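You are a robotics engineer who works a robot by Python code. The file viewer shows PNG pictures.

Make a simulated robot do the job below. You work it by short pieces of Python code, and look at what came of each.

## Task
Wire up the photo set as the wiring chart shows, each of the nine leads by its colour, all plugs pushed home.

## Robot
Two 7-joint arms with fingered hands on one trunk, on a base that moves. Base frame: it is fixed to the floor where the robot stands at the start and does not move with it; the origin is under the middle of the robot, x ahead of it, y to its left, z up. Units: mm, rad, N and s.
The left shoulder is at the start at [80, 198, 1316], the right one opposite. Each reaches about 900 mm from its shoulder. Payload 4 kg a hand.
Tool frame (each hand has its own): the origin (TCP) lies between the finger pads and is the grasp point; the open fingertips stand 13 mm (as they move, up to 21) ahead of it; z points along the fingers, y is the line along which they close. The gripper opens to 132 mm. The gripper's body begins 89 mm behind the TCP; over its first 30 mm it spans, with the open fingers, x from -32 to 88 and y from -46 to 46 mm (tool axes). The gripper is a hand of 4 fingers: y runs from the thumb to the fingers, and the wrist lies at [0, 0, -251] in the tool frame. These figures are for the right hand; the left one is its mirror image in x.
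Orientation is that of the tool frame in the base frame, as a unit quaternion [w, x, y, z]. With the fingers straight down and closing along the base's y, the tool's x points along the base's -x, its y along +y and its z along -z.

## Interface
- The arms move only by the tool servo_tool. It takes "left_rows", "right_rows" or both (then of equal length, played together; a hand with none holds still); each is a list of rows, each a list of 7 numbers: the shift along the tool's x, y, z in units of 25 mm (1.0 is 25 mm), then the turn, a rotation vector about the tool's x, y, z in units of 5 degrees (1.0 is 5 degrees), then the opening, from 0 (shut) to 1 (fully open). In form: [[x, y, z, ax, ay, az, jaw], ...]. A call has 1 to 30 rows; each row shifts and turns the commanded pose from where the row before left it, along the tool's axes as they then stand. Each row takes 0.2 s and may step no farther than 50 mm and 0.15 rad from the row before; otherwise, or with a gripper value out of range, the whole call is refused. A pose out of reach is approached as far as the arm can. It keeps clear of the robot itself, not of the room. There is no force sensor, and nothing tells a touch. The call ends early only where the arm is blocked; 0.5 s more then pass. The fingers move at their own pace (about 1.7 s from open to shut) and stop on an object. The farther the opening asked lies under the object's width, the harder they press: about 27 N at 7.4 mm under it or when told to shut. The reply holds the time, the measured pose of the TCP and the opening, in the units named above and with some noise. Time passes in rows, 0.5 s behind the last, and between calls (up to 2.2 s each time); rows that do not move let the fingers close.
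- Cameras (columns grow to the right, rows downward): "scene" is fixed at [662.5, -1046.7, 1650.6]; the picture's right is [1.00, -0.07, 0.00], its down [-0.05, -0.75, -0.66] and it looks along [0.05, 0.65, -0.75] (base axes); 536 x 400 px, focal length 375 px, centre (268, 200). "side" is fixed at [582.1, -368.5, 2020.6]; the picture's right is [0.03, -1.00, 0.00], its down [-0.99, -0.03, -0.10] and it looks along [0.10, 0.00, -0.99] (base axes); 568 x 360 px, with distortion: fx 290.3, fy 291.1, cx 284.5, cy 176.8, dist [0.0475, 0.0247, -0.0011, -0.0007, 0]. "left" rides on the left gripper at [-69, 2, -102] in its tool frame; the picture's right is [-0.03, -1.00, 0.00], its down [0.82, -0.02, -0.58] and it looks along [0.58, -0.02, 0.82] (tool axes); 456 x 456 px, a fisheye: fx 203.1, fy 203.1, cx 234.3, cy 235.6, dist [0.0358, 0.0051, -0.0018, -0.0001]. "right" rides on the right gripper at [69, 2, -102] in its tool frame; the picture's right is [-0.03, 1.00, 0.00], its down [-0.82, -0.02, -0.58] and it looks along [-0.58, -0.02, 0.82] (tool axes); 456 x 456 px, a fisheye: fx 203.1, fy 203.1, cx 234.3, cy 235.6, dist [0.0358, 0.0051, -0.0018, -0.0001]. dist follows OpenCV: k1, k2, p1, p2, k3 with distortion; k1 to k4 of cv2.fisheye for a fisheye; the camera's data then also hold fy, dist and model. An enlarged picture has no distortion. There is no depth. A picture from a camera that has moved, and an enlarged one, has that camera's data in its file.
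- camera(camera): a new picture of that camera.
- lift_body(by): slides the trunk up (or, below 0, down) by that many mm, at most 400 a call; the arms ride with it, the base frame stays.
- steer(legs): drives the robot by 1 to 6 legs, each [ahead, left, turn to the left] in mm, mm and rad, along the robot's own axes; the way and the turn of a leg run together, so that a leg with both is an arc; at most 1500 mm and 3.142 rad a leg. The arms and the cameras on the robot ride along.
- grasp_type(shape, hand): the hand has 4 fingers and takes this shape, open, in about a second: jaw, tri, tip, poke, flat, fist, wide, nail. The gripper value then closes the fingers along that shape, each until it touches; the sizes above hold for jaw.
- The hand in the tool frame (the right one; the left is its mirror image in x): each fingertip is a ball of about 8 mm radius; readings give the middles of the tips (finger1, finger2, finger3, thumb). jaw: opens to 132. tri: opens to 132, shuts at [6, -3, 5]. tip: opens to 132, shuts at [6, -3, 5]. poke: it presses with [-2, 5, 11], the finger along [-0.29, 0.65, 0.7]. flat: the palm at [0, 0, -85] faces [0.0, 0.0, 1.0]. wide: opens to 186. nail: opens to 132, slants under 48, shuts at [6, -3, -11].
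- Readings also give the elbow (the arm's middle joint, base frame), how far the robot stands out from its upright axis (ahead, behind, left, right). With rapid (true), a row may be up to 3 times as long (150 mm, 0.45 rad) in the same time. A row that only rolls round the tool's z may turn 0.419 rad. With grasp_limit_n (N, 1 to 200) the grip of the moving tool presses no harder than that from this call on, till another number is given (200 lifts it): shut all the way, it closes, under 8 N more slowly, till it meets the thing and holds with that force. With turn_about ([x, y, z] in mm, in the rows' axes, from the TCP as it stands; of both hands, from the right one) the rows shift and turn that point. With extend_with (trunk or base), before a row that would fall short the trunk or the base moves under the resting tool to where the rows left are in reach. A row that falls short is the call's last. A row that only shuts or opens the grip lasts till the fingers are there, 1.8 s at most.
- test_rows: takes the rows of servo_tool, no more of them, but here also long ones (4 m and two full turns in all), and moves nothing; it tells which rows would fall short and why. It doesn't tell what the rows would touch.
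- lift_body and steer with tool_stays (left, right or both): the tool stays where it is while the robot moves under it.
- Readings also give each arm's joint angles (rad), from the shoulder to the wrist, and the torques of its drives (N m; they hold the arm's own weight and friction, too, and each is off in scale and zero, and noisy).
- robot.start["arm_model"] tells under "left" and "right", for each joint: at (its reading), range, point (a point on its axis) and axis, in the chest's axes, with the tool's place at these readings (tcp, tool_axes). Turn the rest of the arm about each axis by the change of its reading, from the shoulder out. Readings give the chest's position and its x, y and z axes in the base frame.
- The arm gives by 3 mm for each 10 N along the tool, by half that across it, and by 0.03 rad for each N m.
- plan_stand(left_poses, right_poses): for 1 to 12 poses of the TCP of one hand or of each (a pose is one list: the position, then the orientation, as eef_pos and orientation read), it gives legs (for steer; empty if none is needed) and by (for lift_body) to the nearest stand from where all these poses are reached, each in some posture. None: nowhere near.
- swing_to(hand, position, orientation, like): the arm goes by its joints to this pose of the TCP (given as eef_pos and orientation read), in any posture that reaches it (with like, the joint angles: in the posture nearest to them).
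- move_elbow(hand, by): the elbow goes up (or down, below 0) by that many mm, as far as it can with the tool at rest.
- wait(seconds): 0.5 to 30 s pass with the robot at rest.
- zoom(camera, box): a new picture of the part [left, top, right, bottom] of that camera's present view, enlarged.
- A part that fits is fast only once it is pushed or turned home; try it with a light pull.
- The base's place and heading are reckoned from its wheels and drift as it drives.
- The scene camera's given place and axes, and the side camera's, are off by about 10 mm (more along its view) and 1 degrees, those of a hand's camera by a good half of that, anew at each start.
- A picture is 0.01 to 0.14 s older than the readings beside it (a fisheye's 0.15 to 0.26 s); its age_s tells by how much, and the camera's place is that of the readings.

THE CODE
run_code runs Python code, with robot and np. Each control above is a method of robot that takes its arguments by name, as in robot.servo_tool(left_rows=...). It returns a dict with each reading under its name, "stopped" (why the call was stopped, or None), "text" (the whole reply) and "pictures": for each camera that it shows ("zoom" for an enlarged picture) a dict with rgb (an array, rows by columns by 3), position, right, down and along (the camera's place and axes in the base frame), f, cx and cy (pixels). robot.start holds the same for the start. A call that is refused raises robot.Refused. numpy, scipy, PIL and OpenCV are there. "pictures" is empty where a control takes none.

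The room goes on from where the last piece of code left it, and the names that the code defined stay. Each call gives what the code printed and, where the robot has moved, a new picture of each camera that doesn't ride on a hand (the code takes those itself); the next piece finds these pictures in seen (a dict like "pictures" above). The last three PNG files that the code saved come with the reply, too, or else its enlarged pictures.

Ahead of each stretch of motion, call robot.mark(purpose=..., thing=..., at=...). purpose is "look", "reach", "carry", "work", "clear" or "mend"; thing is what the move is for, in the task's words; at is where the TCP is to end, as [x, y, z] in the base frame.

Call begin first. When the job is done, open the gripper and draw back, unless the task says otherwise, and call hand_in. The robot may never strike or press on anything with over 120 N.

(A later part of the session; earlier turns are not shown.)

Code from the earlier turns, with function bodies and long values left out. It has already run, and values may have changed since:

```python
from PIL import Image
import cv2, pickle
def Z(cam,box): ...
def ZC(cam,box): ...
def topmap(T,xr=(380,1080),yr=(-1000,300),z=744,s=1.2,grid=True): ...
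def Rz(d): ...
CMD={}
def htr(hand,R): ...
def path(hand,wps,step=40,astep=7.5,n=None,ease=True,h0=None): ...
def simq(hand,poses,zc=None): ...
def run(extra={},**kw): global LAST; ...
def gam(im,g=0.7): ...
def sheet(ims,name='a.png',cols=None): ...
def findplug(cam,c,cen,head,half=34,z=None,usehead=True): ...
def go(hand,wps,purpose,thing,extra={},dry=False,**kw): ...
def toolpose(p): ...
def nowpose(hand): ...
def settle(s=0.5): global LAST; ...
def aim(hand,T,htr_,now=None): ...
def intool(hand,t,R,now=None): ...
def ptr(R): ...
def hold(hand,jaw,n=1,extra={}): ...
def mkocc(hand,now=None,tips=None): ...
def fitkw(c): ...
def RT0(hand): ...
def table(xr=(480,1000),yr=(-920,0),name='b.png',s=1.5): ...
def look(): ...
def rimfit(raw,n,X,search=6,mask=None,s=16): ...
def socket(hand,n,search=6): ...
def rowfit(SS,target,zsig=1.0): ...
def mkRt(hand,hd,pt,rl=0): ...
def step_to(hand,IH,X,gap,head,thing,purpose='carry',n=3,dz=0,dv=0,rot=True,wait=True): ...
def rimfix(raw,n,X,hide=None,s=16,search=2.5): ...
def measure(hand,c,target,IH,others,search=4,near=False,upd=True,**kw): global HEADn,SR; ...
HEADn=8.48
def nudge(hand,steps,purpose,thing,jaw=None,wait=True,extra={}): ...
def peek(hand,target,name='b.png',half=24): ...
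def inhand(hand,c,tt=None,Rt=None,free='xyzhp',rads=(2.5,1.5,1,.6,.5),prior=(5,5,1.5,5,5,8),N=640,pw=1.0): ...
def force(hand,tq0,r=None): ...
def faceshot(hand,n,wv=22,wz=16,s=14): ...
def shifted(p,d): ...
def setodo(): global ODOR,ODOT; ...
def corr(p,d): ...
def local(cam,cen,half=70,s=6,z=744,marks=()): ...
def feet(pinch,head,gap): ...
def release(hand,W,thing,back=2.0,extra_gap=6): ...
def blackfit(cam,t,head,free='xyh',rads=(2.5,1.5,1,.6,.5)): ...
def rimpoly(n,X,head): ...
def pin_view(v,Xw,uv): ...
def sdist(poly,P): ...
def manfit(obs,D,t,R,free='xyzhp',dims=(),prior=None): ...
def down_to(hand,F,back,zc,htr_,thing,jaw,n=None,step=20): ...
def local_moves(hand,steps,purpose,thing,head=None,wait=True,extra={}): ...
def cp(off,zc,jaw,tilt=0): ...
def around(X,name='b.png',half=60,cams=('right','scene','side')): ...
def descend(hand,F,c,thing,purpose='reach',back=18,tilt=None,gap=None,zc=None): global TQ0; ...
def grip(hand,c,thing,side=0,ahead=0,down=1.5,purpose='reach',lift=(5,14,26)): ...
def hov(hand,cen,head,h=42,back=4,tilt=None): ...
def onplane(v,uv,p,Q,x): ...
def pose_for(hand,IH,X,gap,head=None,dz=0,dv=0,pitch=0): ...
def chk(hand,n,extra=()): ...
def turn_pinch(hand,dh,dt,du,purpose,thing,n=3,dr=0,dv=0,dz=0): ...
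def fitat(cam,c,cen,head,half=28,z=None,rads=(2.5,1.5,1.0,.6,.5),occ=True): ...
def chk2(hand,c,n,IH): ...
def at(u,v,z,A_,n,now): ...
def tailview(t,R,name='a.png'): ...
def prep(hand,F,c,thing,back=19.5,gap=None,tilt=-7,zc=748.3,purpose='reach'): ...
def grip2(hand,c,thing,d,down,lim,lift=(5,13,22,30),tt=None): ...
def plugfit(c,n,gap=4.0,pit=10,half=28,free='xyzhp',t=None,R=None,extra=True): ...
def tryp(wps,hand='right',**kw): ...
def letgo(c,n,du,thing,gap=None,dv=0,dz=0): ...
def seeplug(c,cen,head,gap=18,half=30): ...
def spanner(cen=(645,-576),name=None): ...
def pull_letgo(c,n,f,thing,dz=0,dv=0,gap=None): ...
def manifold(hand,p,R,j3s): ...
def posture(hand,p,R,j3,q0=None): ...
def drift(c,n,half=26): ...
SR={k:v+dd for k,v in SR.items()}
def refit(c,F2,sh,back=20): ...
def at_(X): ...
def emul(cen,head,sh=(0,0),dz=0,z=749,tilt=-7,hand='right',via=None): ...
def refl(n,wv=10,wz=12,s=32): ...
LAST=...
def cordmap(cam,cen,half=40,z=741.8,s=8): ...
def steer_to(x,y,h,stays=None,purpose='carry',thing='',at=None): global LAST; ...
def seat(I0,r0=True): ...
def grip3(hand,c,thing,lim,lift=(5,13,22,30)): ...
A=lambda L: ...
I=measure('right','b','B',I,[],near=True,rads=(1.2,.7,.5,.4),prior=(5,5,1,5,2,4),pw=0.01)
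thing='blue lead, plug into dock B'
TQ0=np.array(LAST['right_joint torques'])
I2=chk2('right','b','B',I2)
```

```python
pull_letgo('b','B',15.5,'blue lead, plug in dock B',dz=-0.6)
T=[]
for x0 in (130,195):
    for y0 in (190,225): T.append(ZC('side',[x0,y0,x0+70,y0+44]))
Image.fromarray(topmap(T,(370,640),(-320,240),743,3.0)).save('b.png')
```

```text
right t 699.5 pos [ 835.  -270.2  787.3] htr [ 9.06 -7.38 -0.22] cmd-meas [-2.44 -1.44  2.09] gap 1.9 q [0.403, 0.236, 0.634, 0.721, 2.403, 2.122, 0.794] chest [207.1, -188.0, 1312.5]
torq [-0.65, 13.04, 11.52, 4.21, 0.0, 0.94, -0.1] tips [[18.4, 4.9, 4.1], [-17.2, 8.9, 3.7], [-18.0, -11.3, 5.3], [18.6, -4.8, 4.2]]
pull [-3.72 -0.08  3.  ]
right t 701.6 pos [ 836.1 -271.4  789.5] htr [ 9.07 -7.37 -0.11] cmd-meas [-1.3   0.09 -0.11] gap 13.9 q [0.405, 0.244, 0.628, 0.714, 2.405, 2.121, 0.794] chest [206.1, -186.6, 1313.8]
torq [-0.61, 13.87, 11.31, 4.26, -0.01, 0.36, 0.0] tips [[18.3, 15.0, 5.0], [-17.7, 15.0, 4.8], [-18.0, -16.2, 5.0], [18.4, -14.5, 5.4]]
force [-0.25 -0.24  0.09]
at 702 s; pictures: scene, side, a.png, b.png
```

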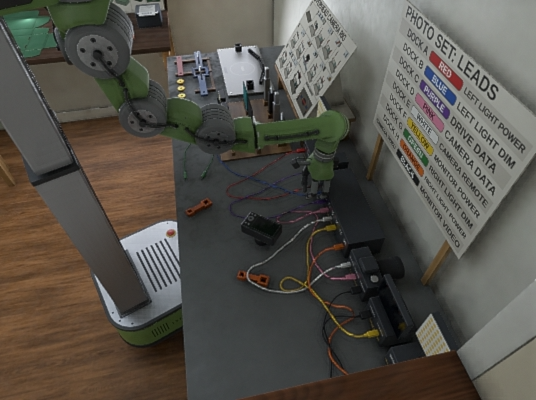

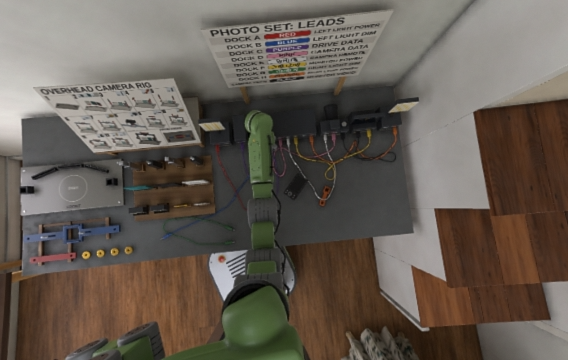

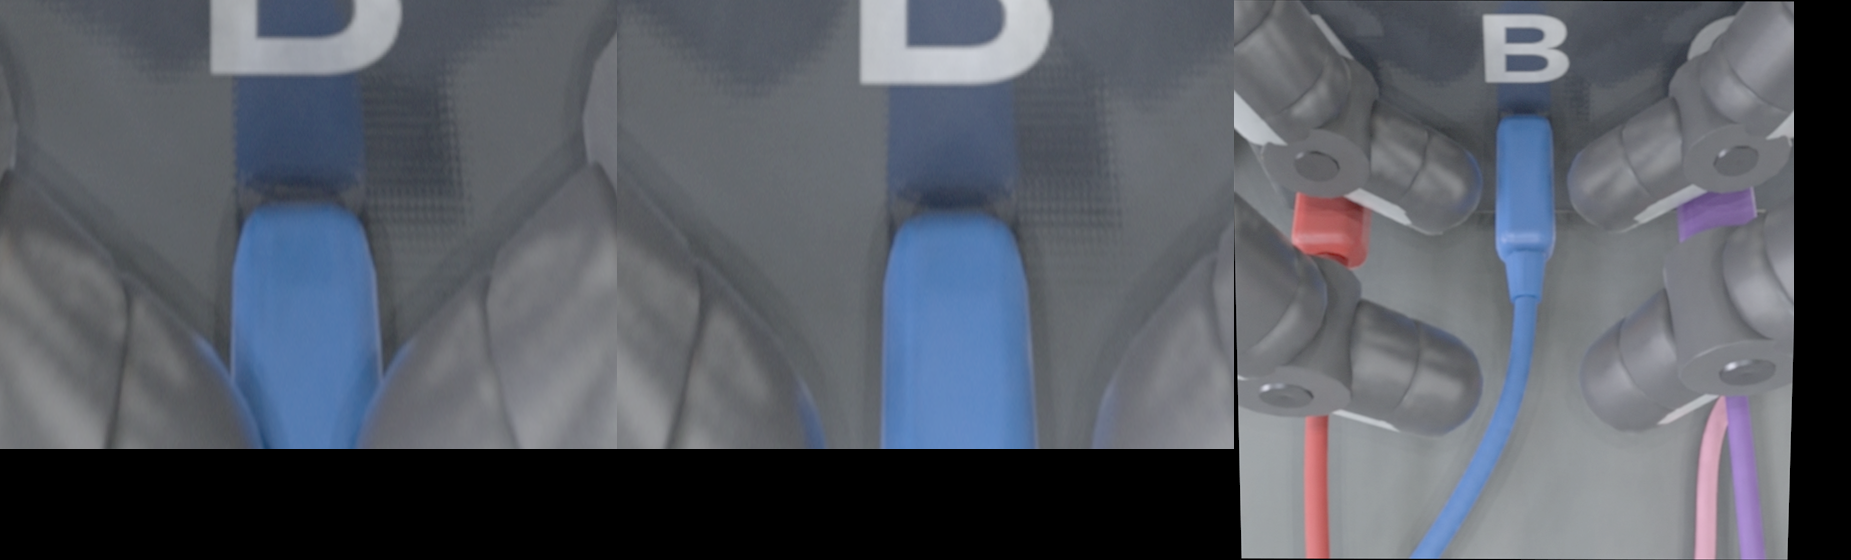

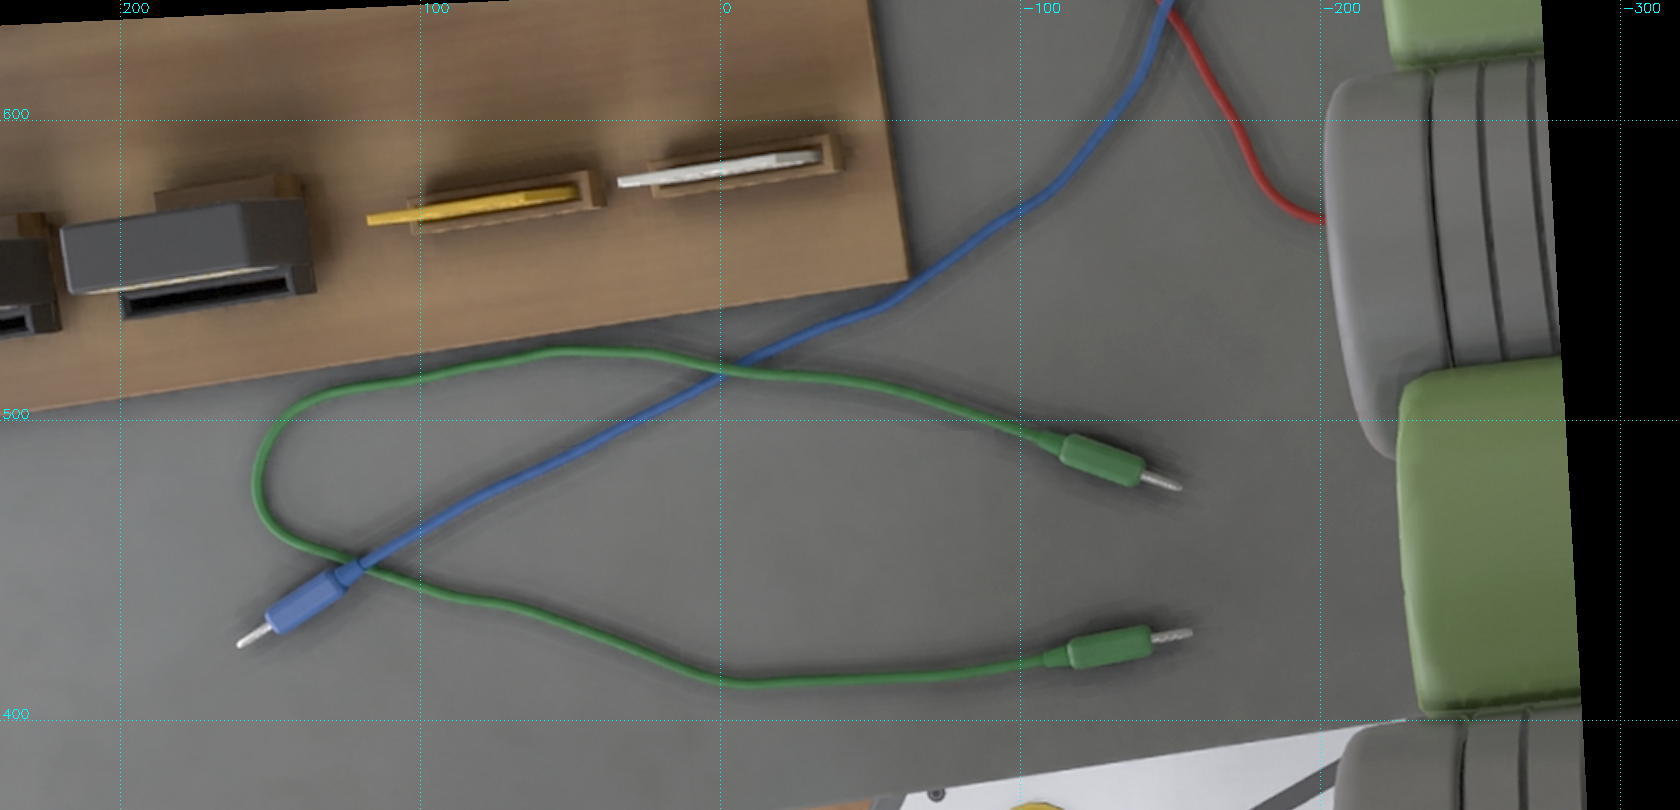

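```python
Fg=findplug('side','g',(425,-130),281); print(Fg['cen'],Fg['head'],Fg['inf']['rms'])
p,R,j=CMD['right']; M=Rz(HEADn)
hd=Fg['head']%360
T,A_=hov('right',Fg['cen']+[1,-2,0],hd,h=40,tilt=-8); print(T,A_)
j2=18/132
wps=[(p+M@[-1,0,14],htr('right',R),j),(p+M@[-5,1,36],htr('right',R),j),((775,-225,842),(42,-8,0),j2),((670,-170,850),(105,-8,0),j2),((550,-130,845),(175,-8,0),j2),((455,-112,825),(245,-8,0),j2),(T+[4,0,10],(hd-6,-8,0),j2),(T,A_,j2)]
print(tryp(wps,step=40,astep=15))
```

```text
[ 424.58 -130.45  745.  ] 280.52195709863565 0.09649632008557439
[ 421.73 -111.67  795.46] (np.float64(280.52195709863565), -8, 0)
ok n21
at 702 s; pictures: scene, side, 3336_zoom.png
```

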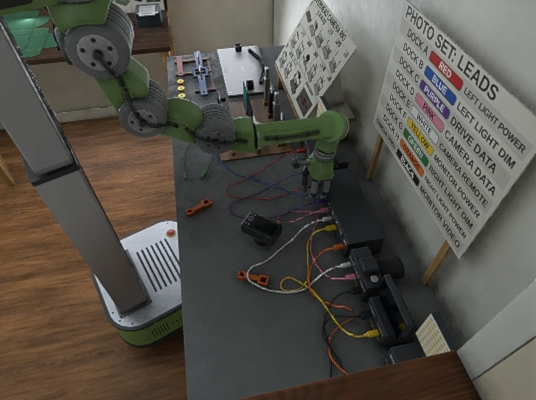

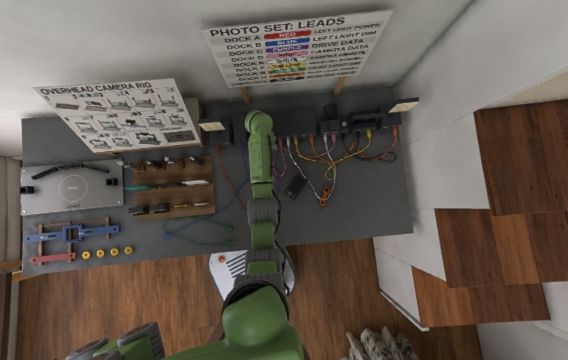

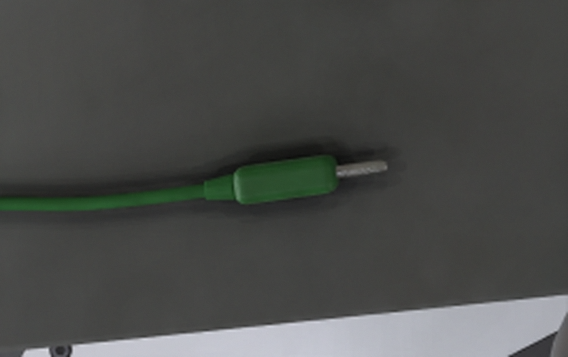

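```python
robot.mark(purpose='clear',thing='blue lead, plug in dock B',at=[float(x) for x in p+M@[-4,0,33]])
run(right=[(p+M@[-1,0,14],R,j),(p+M@[-4,0,33],R,j)])
ok=go('right',wps[2:],'reach','green lead, first plug',step=40,astep=8.2,h0=9); settle()
F=seeplug('g',Fg['cen'],hd,gap=18)
```

```text
right t 710.8 pos [ 423.  -110.9  794.3] htr [-79.66  -7.64   0.2 ] cmd-meas [-1.27 -0.77  1.16] gap 16.9 q [-0.74, -1.161, 1.15, 1.583, 2.667, 1.745, -2.609] chest [204.4, -187.5, 1313.9]
[ 424.77 -132.16  745.  ] 280.1675247226511 0.05947204286905384
at 711 s; pictures: scene, side, a.png
```

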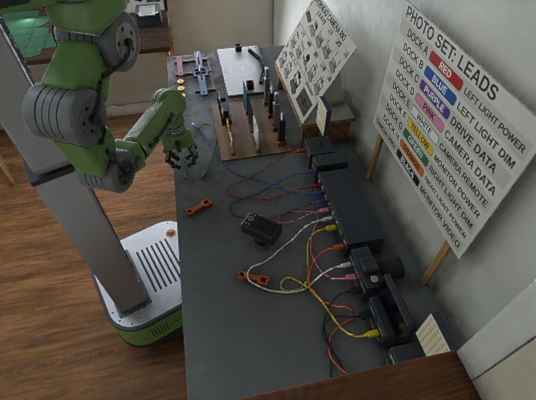

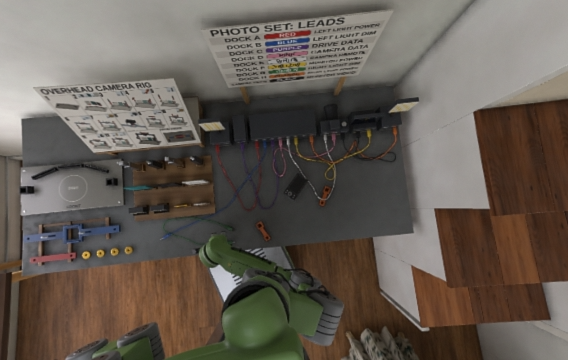

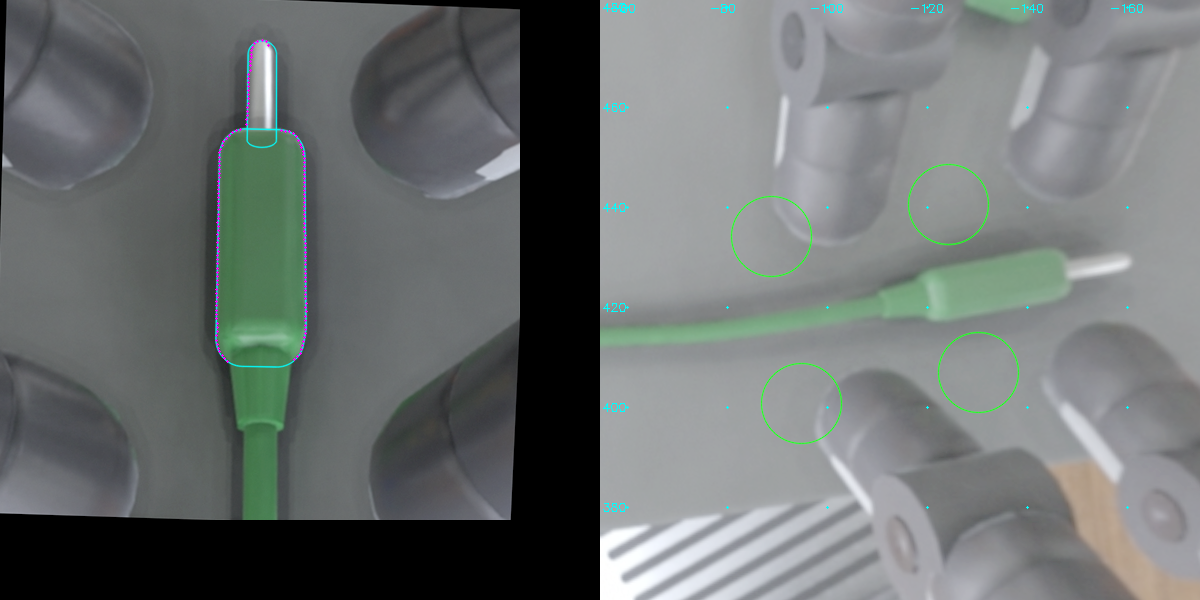

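```python
thing='green lead, first plug'
F2,d=prep('right',F,'g',thing,gap=18,back=20,tilt=-8,zc=749.0)
```

```text
right t 712.3 pos [ 420.6 -110.9  757. ] htr [-79.6   -7.57  -0.04] cmd-meas [-1.   -0.18  1.35] gap 16.4 q [-0.75, -1.084, 1.059, 1.525, 2.709, 1.653, -2.564] chest [203.1, -187.7, 1311.1]
force [ 0.32 -0.02 -4.26]
to go (ahead,left,up) [ 0.56 -0.12 -3.93] head 359.7419738613587 [[17.9, 17.2, 5.8], [-18.7, 17.1, 5.1], [-18.3, -16.5, 5.0], [18.4, -17.0, 4.9]]
at 713 s; pictures: scene, side, a.png
```

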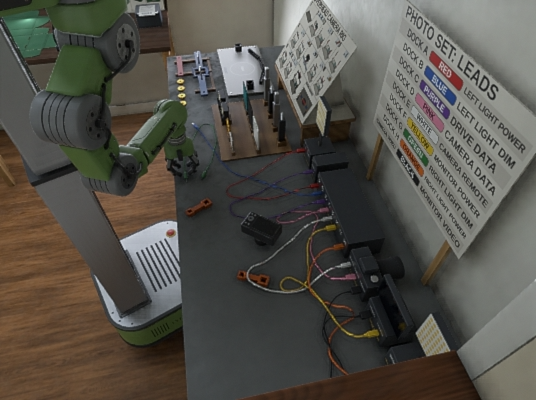

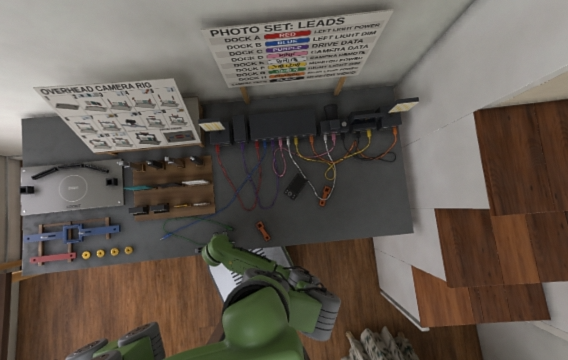

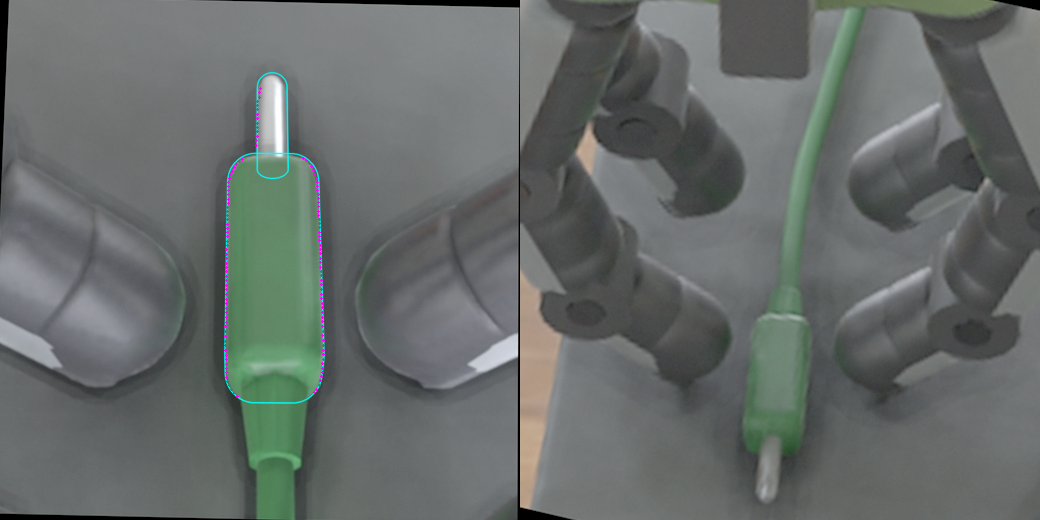

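```python
local_moves('right',[(d[0],d[1],-1.9)],'reach',thing); print('force',force('right',TQ0))
IH=grip3('right','g',thing,15)
T,A_=pose_for('right',IH,SR['G'],19); print(T,A_)
for up in [[((410,-40,870),(262,-8,0),0),((385,80,960),(232,-8,0),0),((360,185,1020),(200,-8,0),0)]]:
    print(tryp(A(up),step=36,astep=8))
    for dn in [[((410,60,1020),(165,-8,0),0),((480,-90,990),(125,-8,0),0),((620,-190,940),(85,-8,0),0),((750,-290,890),(45,-8,0),0),((805,-400,840),(16,-8,0),0),(T+[-8,2,18],A_,0),(T,A_,0)]]:
        print(tryp(A(up+dn),step=60,astep=14))
```

```text
right t 714.0 pos [ 420.6 -111.   756.9] htr [-79.49  -7.71   0.3 ] cmd-meas [-1.02 -0.65 -0.45] gap 16.7 q [-0.754, -1.084, 1.059, 1.527, 2.705, 1.649, -2.559] chest [203.0, -187.6, 1311.1]
force [-0.76 -0.02 -6.48]
right t 715.3 pos [ 421.3 -109.8  755.1] htr [-79.58  -7.54   0.28] cmd-meas [-1.72 -1.85  1.35] gap 2.0 q [-0.75, -1.082, 1.058, 1.522, 2.707, 1.651, -2.564] chest [203.1, -187.8, 1311.0]
force [-0.56 -0.41 -3.32] [[18.0, 5.2, 4.6], [-18.3, 10.4, 4.2], [-17.3, -11.6, 3.6], [17.9, -5.8, 4.4]]
right t 717.0 pos [ 419.9 -110.8  784.4] htr [-79.5   -7.81   0.07] cmd-meas [-0.32 -0.85  2.05] gap 2.0 q [-0.756, -1.11, 1.073, 1.627, 2.655, 1.77, -2.604] chest [205.1, -188.5, 1306.2]
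[[18.0, 5.2, 4.6], [-18.3, 10.4, 4.2], [-17.3, -11.6, 3.6], [17.9, -5.8, 4.4]]
in hand [-40.22  -0.54   7.39] hpr [ 0.05  8.04 -0.  ] sd [0.49 0.07 0.66 0.3  1.04] rms 0.114 100
axis at pinch (tool) [-21.41  -0.55  10.05]
[ 821.27 -442.62  787.94] [ 8.4  -8.04 -0.  ]
 row 2, 3, 4, 5, 6, 7, 8, 9, 10, 11, 12, 13, 14 (row 2: joint 2, 7 at its end (1 is at the shoulder); short by 1.0 mm and 0.122 rad; another posture of the arm reaches the last pose; with extend_with th n54
 row 2, 3, 4, 5, 6, 7, 8, 17, 18, 19, 20, 21 (row 2: joint 2, 7 at its end (1 is at the shoulder); short by 1.0 mm and 0.489 rad; another posture of the arm reaches the last pose; with extend_with the r n47
at 717 s; pictures: scene, side, a.png
```

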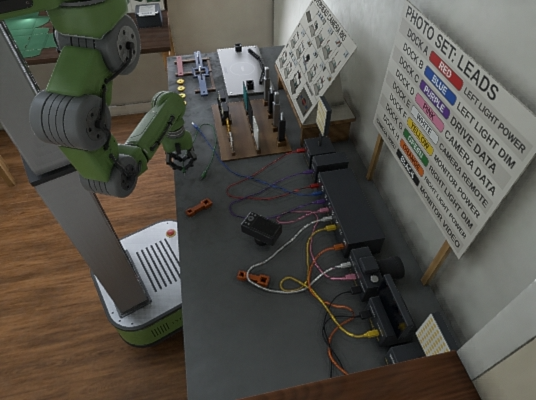

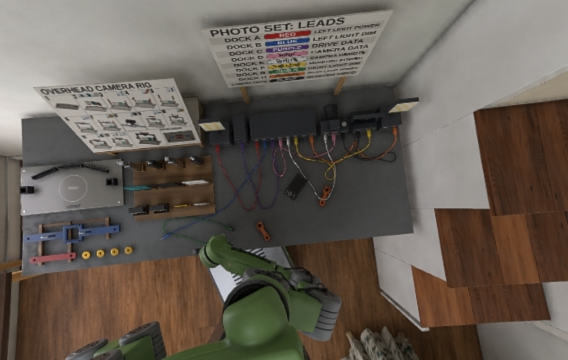

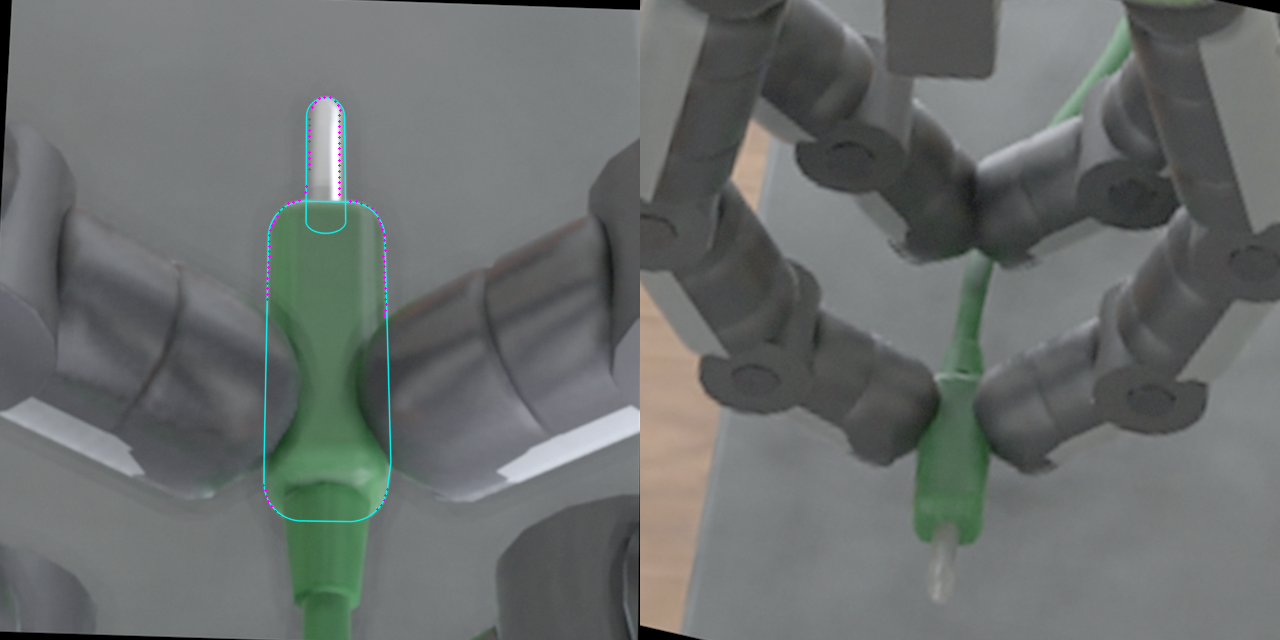

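```python
A2=A_-[360,0,0]
up=[((410,-40,870),(-98,-8,0),0),((385,80,960),(-128,-8,0),0),((360,185,1020),(-160,-8,0),0)]
dn=[((410,60,1020),(-195,-8,0),0),((480,-90,990),(-235,-8,0),0),((640,-170,940),(-275,-8,0),0),((770,-280,890),(-315,-8,0),0),((810,-400,840),(-344,-8,0),0),(T+[-8,2,18],A2,0),(T,A2,0)]
print(tryp(A(up),step=36,astep=8)); print(tryp(A(up+dn),step=65,astep=14))
```

```text
ok n13
 row 10, 11, 12, 13, 14, 15, 16, 17, 18 (row 10: joint 3, 6 at its end (1 is at the shoulder); short by 58.0 mm and 0.227 rad; another posture of the arm reaches the last pose; with extend_with the robo n23
at 717 s; pictures: scene, side
```

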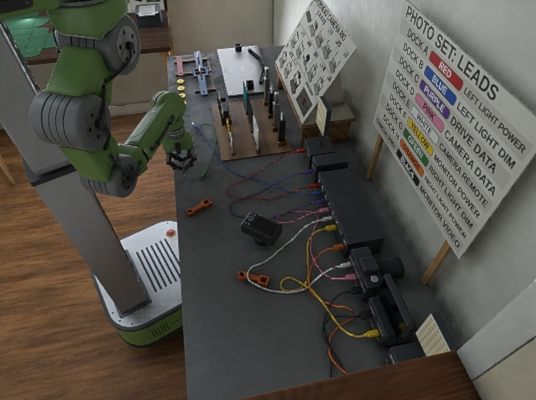

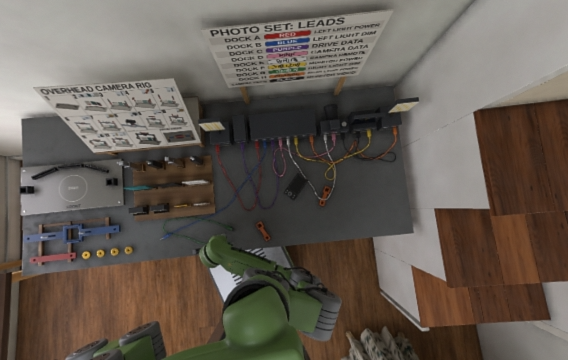

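```python
thing='green lead, free it from the blue one and take it to dock G'
ok=go('right',up,'carry',thing,step=32,astep=8); settle(); print(LAST['right_fingertips'])
a=gam(cv2.resize(Z('scene',[150,50,270,190])['rgb'],(860,1000)),0.6)
pl=robot.camera(camera='left')['pictures']['left']
sheet([a],'a.png')
T_=[ZC('side',[x0,y0,x0+70,y0+44]) for x0 in (130,195) for y0 in (190,225)]
Image.fromarray(topmap(T_,(370,640),(-220,240),743,3.0)).save('b.png')
```

```text
right t 720.1 pos [ 360.   189.8 1017.6] htr [-160.12   -8.06    0.48] cmd-meas [ 0.  -4.8  2.4] gap 2.0 q [-1.143, 0.222, 1.244, 0.553, 1.904, 2.627, -1.407] chest [202.6, -184.6, 1313.6]
[[18.0, 5.2, 4.6], [-18.3, 10.4, 4.2], [-18.3, -10.5, 4.0], [17.9, -5.8, 4.4]]
at 721 s; pictures: scene, side, a.png, b.png
```

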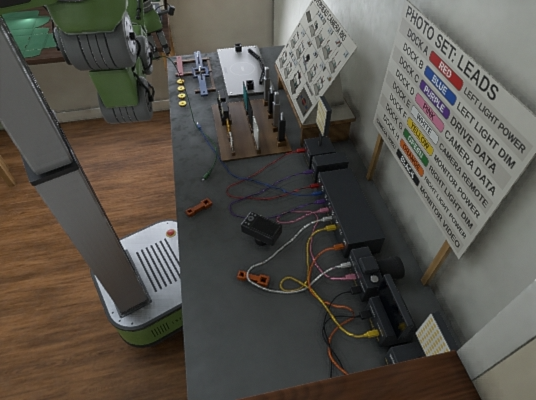

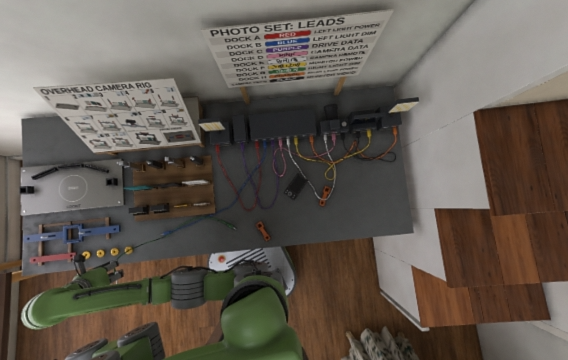

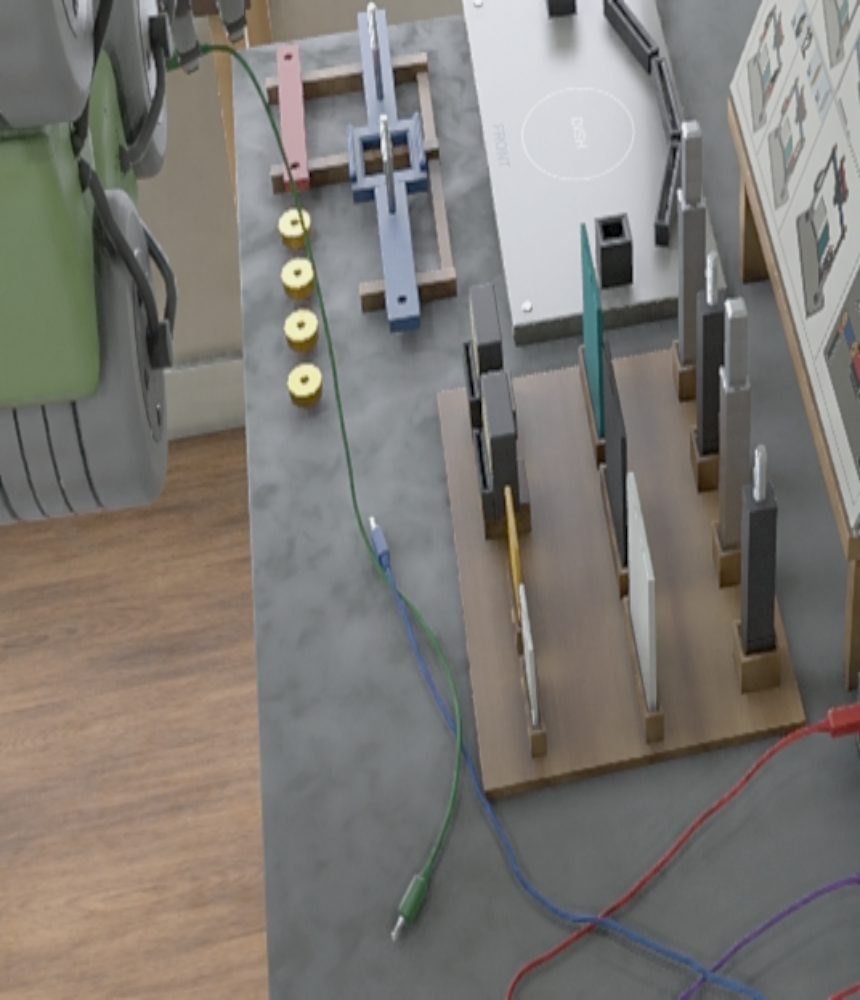

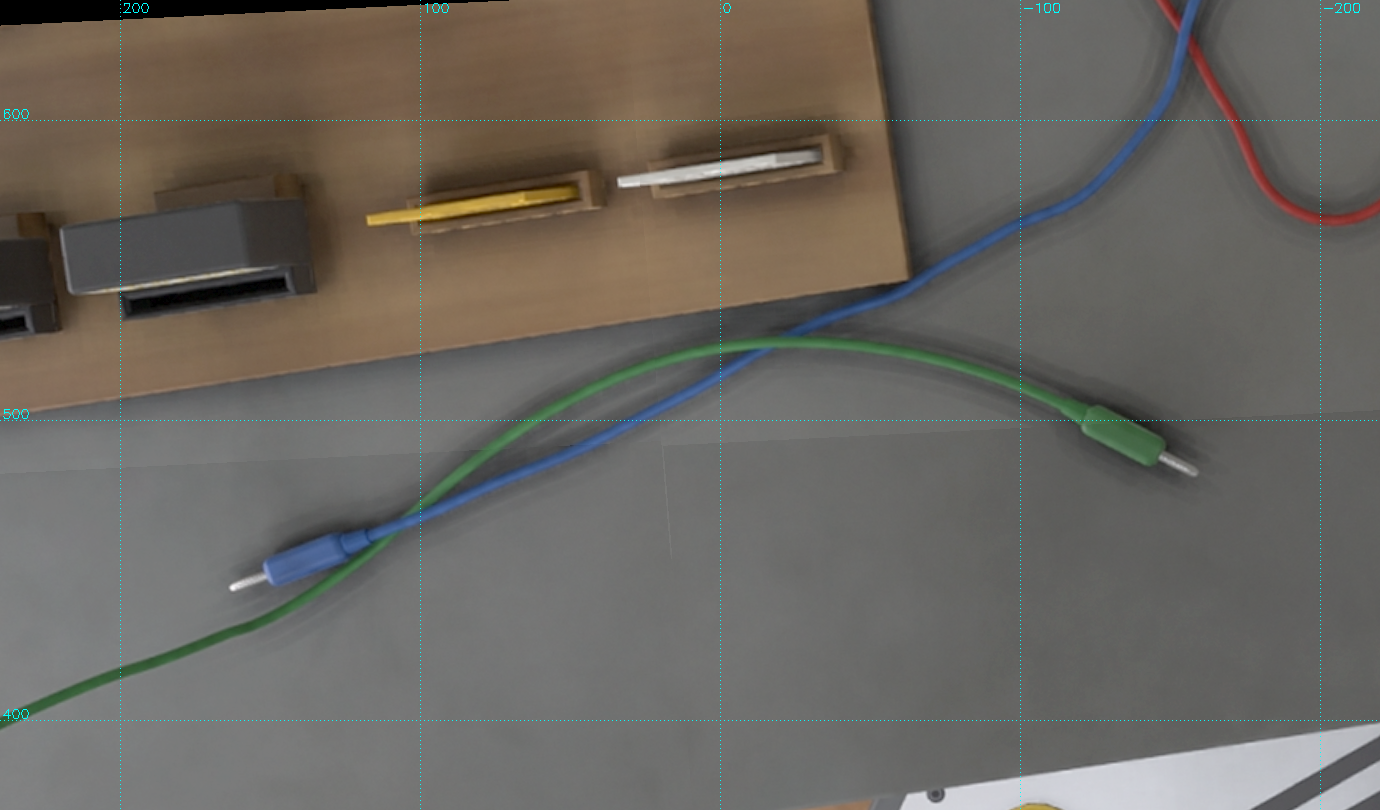

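```python
t=robot.start['text']; i=t.lower().find('trunk'); print(t[:3000])
print([k for k in LAST if k not in('text','pictures')])
for w in [[((400,150,1150),(-190,-8,0),0)],[((420,120,1250),(-190,-8,0),0)],[((420,120,1340),(-190,-8,0),0)],[((430,120,1340),(-230,-50,0),0)],[((430,120,1340),(-230,50,0),0)]]:
    print(w,tryp(A(w),step=40,astep=8))
```

```text
t: 0.0
left_eef_pos: [388.5, -7.9, 974.5]
left_orientation: [-0.001, 0.0, 1.0, 0.001]
left_finger_gap: 131.7
left_shape: jaw
left_fingertips: [[-18.3, 74.3, 4.9], [17.6, 73.8, 5.1], [18.3, -74.0, 4.9], [-17.0, -73.9, 5.5]]
left_joint angles: [-0.585, -0.506, 1.548, 1.018, 1.857, 2.85, -2.272]
left_joint torques: [-0.02, 8.72, 13.86, 5.7, 0.11, -0.14, 0.07]
left_elbow: [148.5, 152.6, 1115.3]
right_eef_pos: [337.2, -759.8, 972.0]
right_orientation: [-0.001, -0.001, 1.0, 0.0]
right_finger_gap: 132.2
right_shape: jaw
right_fingertips: [[17.6, 74.0, 4.8], [-18.2, 73.5, 4.5], [-18.0, -74.1, 5.5], [17.6, -73.5, 4.5]]
right_joint angles: [1.141, 1.127, -0.14, 0.848, 2.286, 2.323, -0.426]
right_joint torques: [-0.42, 21.25, 12.5, 5.37, -0.06, 0.29, -0.06]
right_elbow: [210.7, -483.2, 1182.9]
trunk travel left (down, up): [-725.0, 115.0]
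robot x, y, heading: [0.4, -2.4, -0.004]
stands out: [483.0, 275.0, 319.0, 843.0]
chest position: [1.6, -2.7, 1315.2]
chest axes: [[1.0, 0.0, -0.0016], [0.0, 1.0, 0.0023], [0.0016, -0.0023, 1.0]]
['stopped', 't', 'left_eef_pos', 'left_orientation', 'left_finger_gap', 'left_shape', 'left_fingertips', 'left_joint angles', 'left_joint torques', 'left_elbow', 'right_eef_pos', 'right_orientation', 'right_finger_gap', 'right_shape', 'right_fingertips', 'right_joint angles', 'right_joint torques', 'right_elbow', 'trunk travel left (down, up)', 'robot x, y, heading', 'stands out', 'chest position', 'chest axes']
[((400, 150, 1150), (-190, -8, 0), 0)]  row 5, 6 (row 5: joint 3, 4, 6 at its end (1 is at the shoulder); short by 13.0 mm and 0.052 rad; the last pose is in reach with the trunk moved by 50.0 mm; with extend_with the robot looks for a place n6
[((420, 120, 1250), (-190, -8, 0), 0)]  row 4, 5, 6, 7, 8 (row 4: joint 3, 6 at its end (1 is at the shoulder); short by 21.0 mm and 0.035 rad; no clear posture reaches the last pose from here; it does with the base -318.0 mm ahead and 318.0 n8
[((420, 120, 1340), (-190, -8, 0), 0)]  row 4, 5, 6, 7, 8, 9, 10 (row 4: joint 3, 4, 6 at its end (1 is at the shoulder); short by 12.0 mm and 0.017 rad; no clear posture reaches the last pose from here; with extend_with the robot looks for  n10
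[((430, 120, 1340), (-230, -50, 0), 0)]  row 5, 6, 7, 8, 9, 10, 11, 12 (row 5: joint 4, 6 at its end (1 is at the shoulder); short by 29.0 mm and 0.122 rad; no clear posture reaches the last pose from here; with extend_with the robot looks fo n12
[((430, 120, 1340), (-230, 50, 0), 0)]  row 6, 7, 8, 9, 10, 11, 12 (row 6: joint 3, 4, 6 at its end (1 is at the shoulder); short by 31.0 mm and 0.14 rad; the last pose is in reach with the trunk moved by 50.0 mm; with extend_with the robot  n13
at 721 s; pictures: scene, side
```

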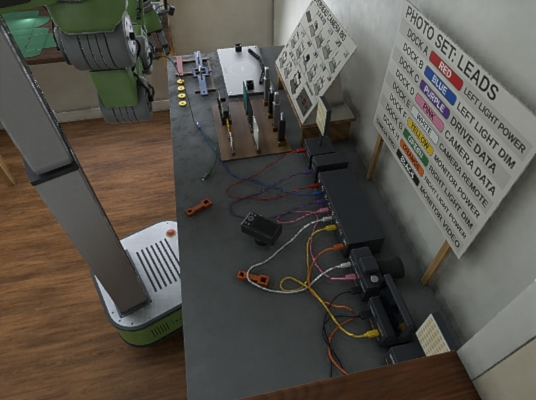

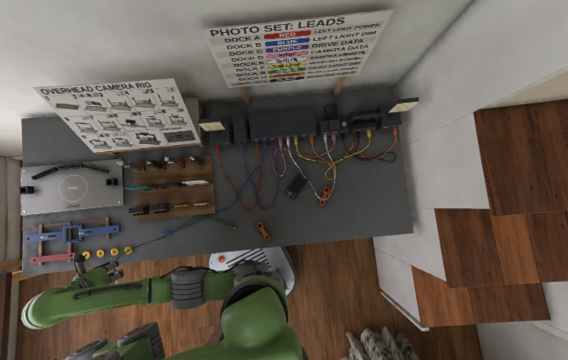

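```python
for top,hd_,tl in [((430,230,1380),-272,60),((430,230,1380),-272,80),((440,260,1390),-272,75),((440,200,1390),-272,70)]:
    up2=[((385,215,1110),(-200,8,0),0),((410,top[1],1240),(-245,0.6*tl,0),0),(top,(hd_,tl,0),0)]
    print(top,tl,tryp(A(up2),step=40,astep=9))
    P=path('right',A(up2),h0=-160,step=60,astep=14); print(simq('right',P)[::2])
```

```text
(430, 230, 1380) 60 ok n17
[[-1.11  0.26  1.26  0.51  1.89  2.7  -1.38  0.  ]
 [-0.99  0.49  1.25  0.33  1.97  2.82 -1.06  0.02]
 [-0.88  0.5   1.31  0.4   2.19  2.82 -0.63  0.01]
 [-0.81  0.42  1.22  0.87  2.34  2.8  -0.15  0.11]
 [-0.82  0.47  1.09  1.3   2.34  2.67  0.33  0.13]
 [-0.88  0.54  1.05  1.41  2.25  2.54  0.53  0.  ]]
(430, 230, 1380) 80 ok n18
[[-1.11  0.26  1.27  0.51  1.88  2.7  -1.37  0.  ]
 [-1.    0.49  1.26  0.32  1.96  2.82 -1.07  0.02]
 [-0.87  0.47  1.29  0.45  2.22  2.82 -0.65  0.01]
 [-0.76  0.39  1.05  1.1   2.53  2.74 -0.12  0.  ]
 [-0.75  0.38  0.84  1.62  2.76  2.38  0.5   0.16]
 [-0.84  0.37  0.8   1.83  2.67  2.06  0.85  0.06]]
(440, 260, 1390) 75 ok n18
[[-1.11  0.25  1.27  0.52  1.88  2.7  -1.38  0.  ]
 [-1.    0.47  1.27  0.32  1.96  2.82 -1.08  0.02]
 [-0.88  0.54  1.22  0.45  2.2   2.82 -0.67  0.01]
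 [-0.8   0.54  0.91  1.05  2.49  2.73 -0.14  0.25]
 [-0.78  0.53  0.74  1.51  2.69  2.42  0.45  0.12]
 [-0.84  0.55  0.72  1.7   2.62  2.15  0.79  0.05]]
(440, 200, 1390) 70 ok n17
[[-1.11  0.26  1.26  0.52  1.89  2.69 -1.37  0.  ]
 [-1.    0.49  1.23  0.34  1.95  2.82 -1.09  0.01]
 [-0.88  0.45  1.37  0.37  2.18  2.82 -0.69  0.01]
 [-0.78  0.26  1.36  0.86  2.39  2.81 -0.25  0.12]
 [-0.74  0.28  1.14  1.41  2.54  2.64  0.28  0.09]
 [-0.8   0.36  1.07  1.62  2.48  2.42  0.62  0.05]]
at 721 s; pictures: scene, side
```

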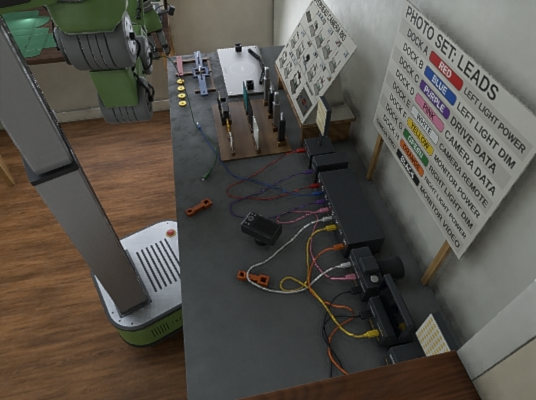

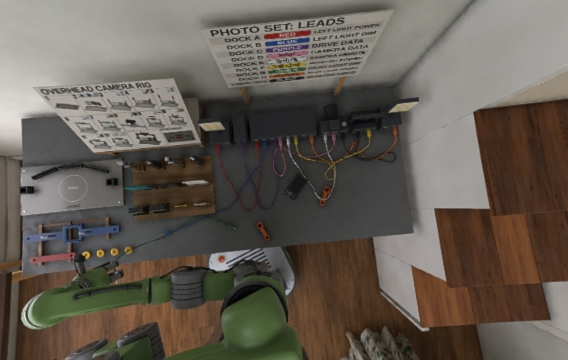

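```python
up2=[((385,232,1110),(-200,10,0),0),((412,260,1240),(-245,44,0),0),((428,255,1400),(-272,70,0),0)]
print(tryp(A(up2),step=28,astep=7))
ok=go('right',up2,'carry',thing,step=28,astep=7,h0=-160); settle(); print(LAST['right_fingertips'])
a=gam(cv2.resize(Z('scene',[130,0,290,190])['rgb'],(860,1020)),0.6)
sheet([a],'a.png')
T_=[ZC('side',[x0,y0,x0+70,y0+44]) for x0 in (100,150,195) for y0 in (190,225)]
Image.fromarray(topmap(T_,(340,640),(-220,360),743,2.6)).save('b.png')
```

```text
ok n22
right t 726.3 pos [ 427.3  259.3 1397.3] htr [88.23 69.54 -0.15] cmd-meas [ 0.7 -4.3  2.7] gap 2.0 q [-0.916, 0.719, 0.6, 1.737, 2.384, 2.327, 0.702] chest [204.1, -185.2, 1317.0]
[[18.0, 5.2, 4.6], [-18.3, 8.8, 4.7], [-18.3, -10.5, 4.0], [17.9, -5.8, 4.4]]
at 727 s; pictures: scene, side, a.png, b.png
```

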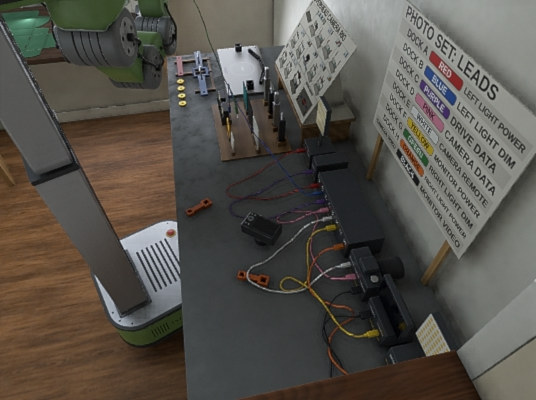

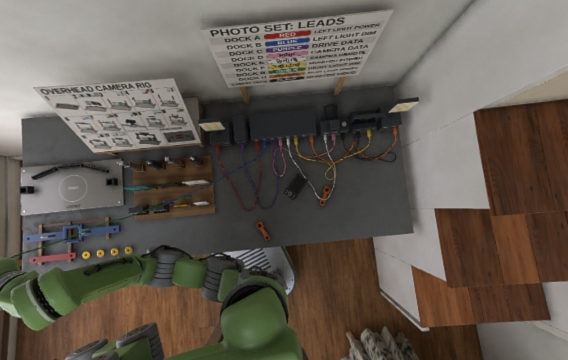

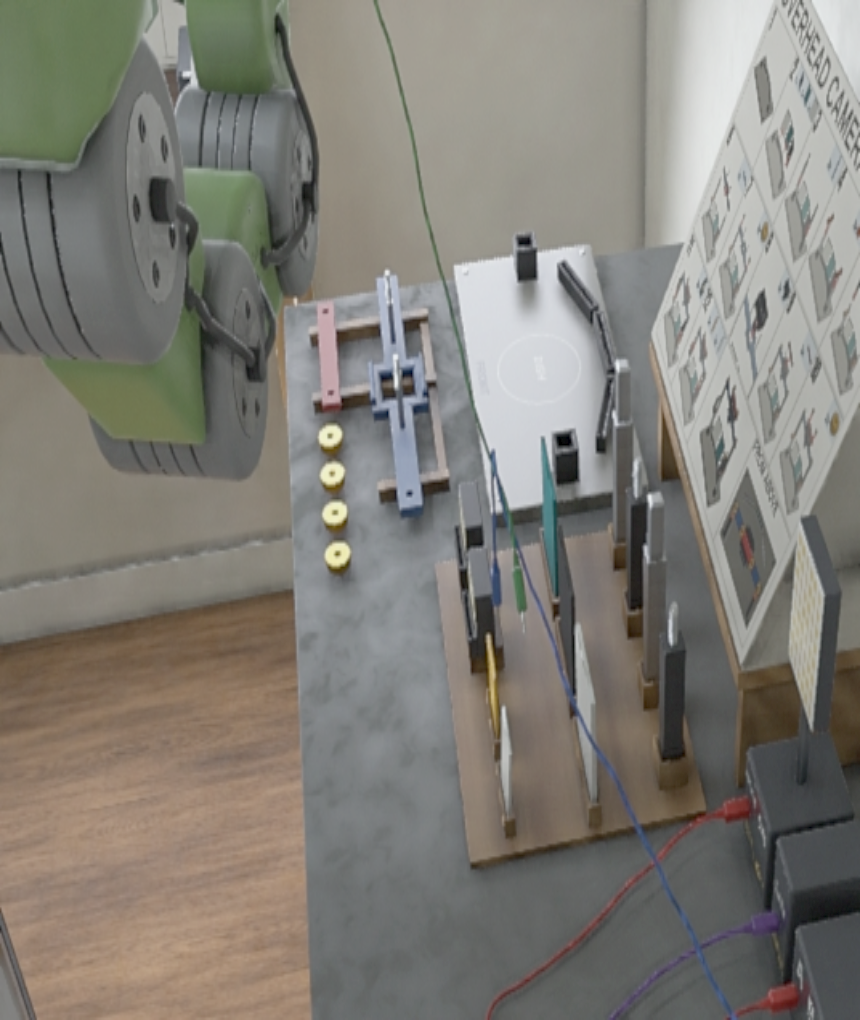

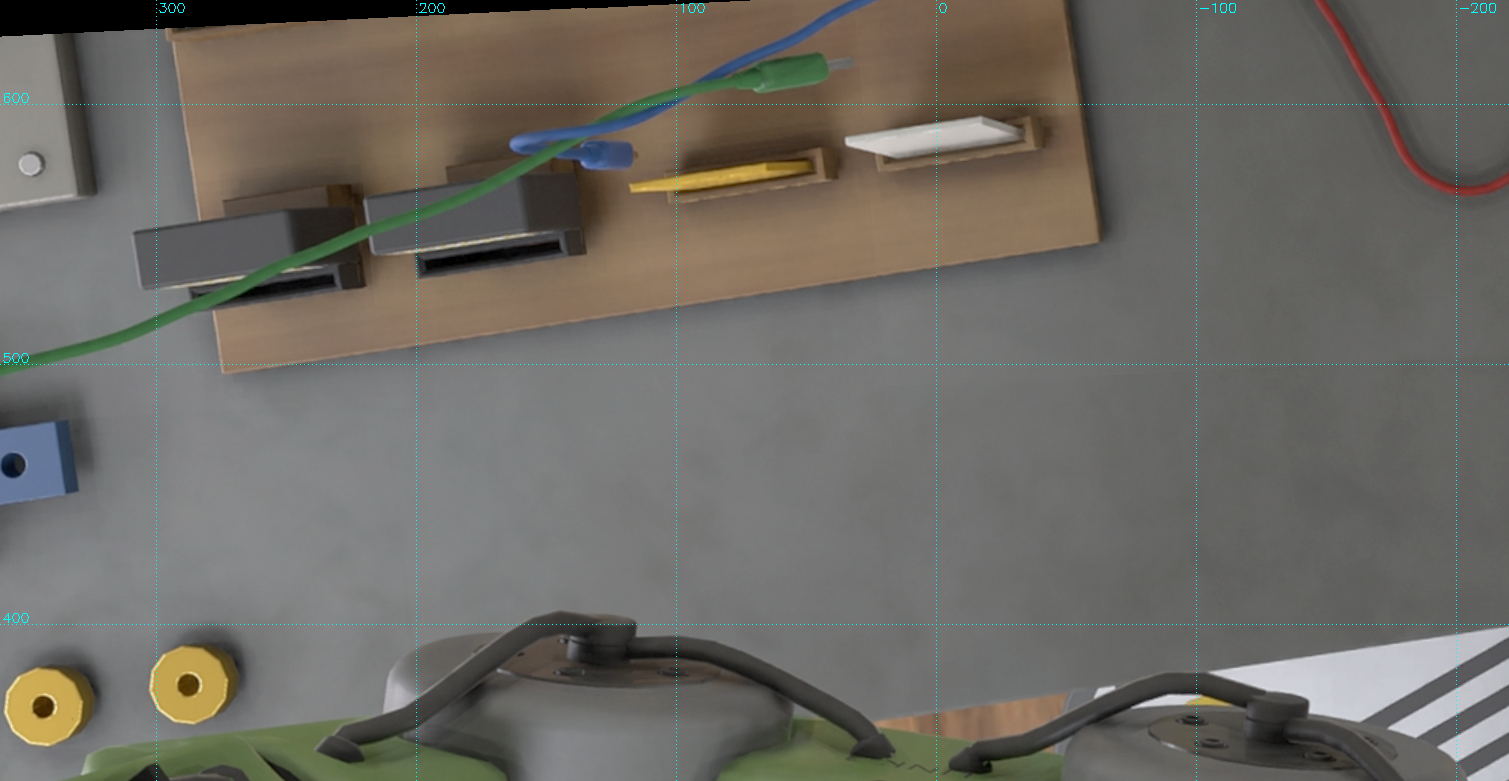

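```python
za=Z('scene',[208,72,248,124]); zb=ZC('side',[128,192,184,227])
print(za['rgb'].shape,zb['rgb'].shape)
pr=robot.camera(camera='right')['pictures']['right']; pl=robot.camera(camera='left')['pictures']['left']
sheet([gam(cv2.resize(za['rgb'],None,fx=2.2,fy=2.2,interpolation=cv2.INTER_CUBIC),0.7),gam(cv2.resize(zb['rgb'],None,fx=2,fy=2,interpolation=cv2.INTER_CUBIC),0.7)],'a.png')
sheet([gam(cv2.resize(pr['rgb'],(900,900)),0.6),gam(cv2.resize(pl['rgb'],(900,900)),0.6)],'b.png')
print(LAST['right_joint torques'])
```

```text
(400, 536, 3) (357, 568, 3)
[-1.27, 14.73, 8.76, 0.28, 0.21, -0.33, -0.12]
at 727 s; pictures: b.png
```

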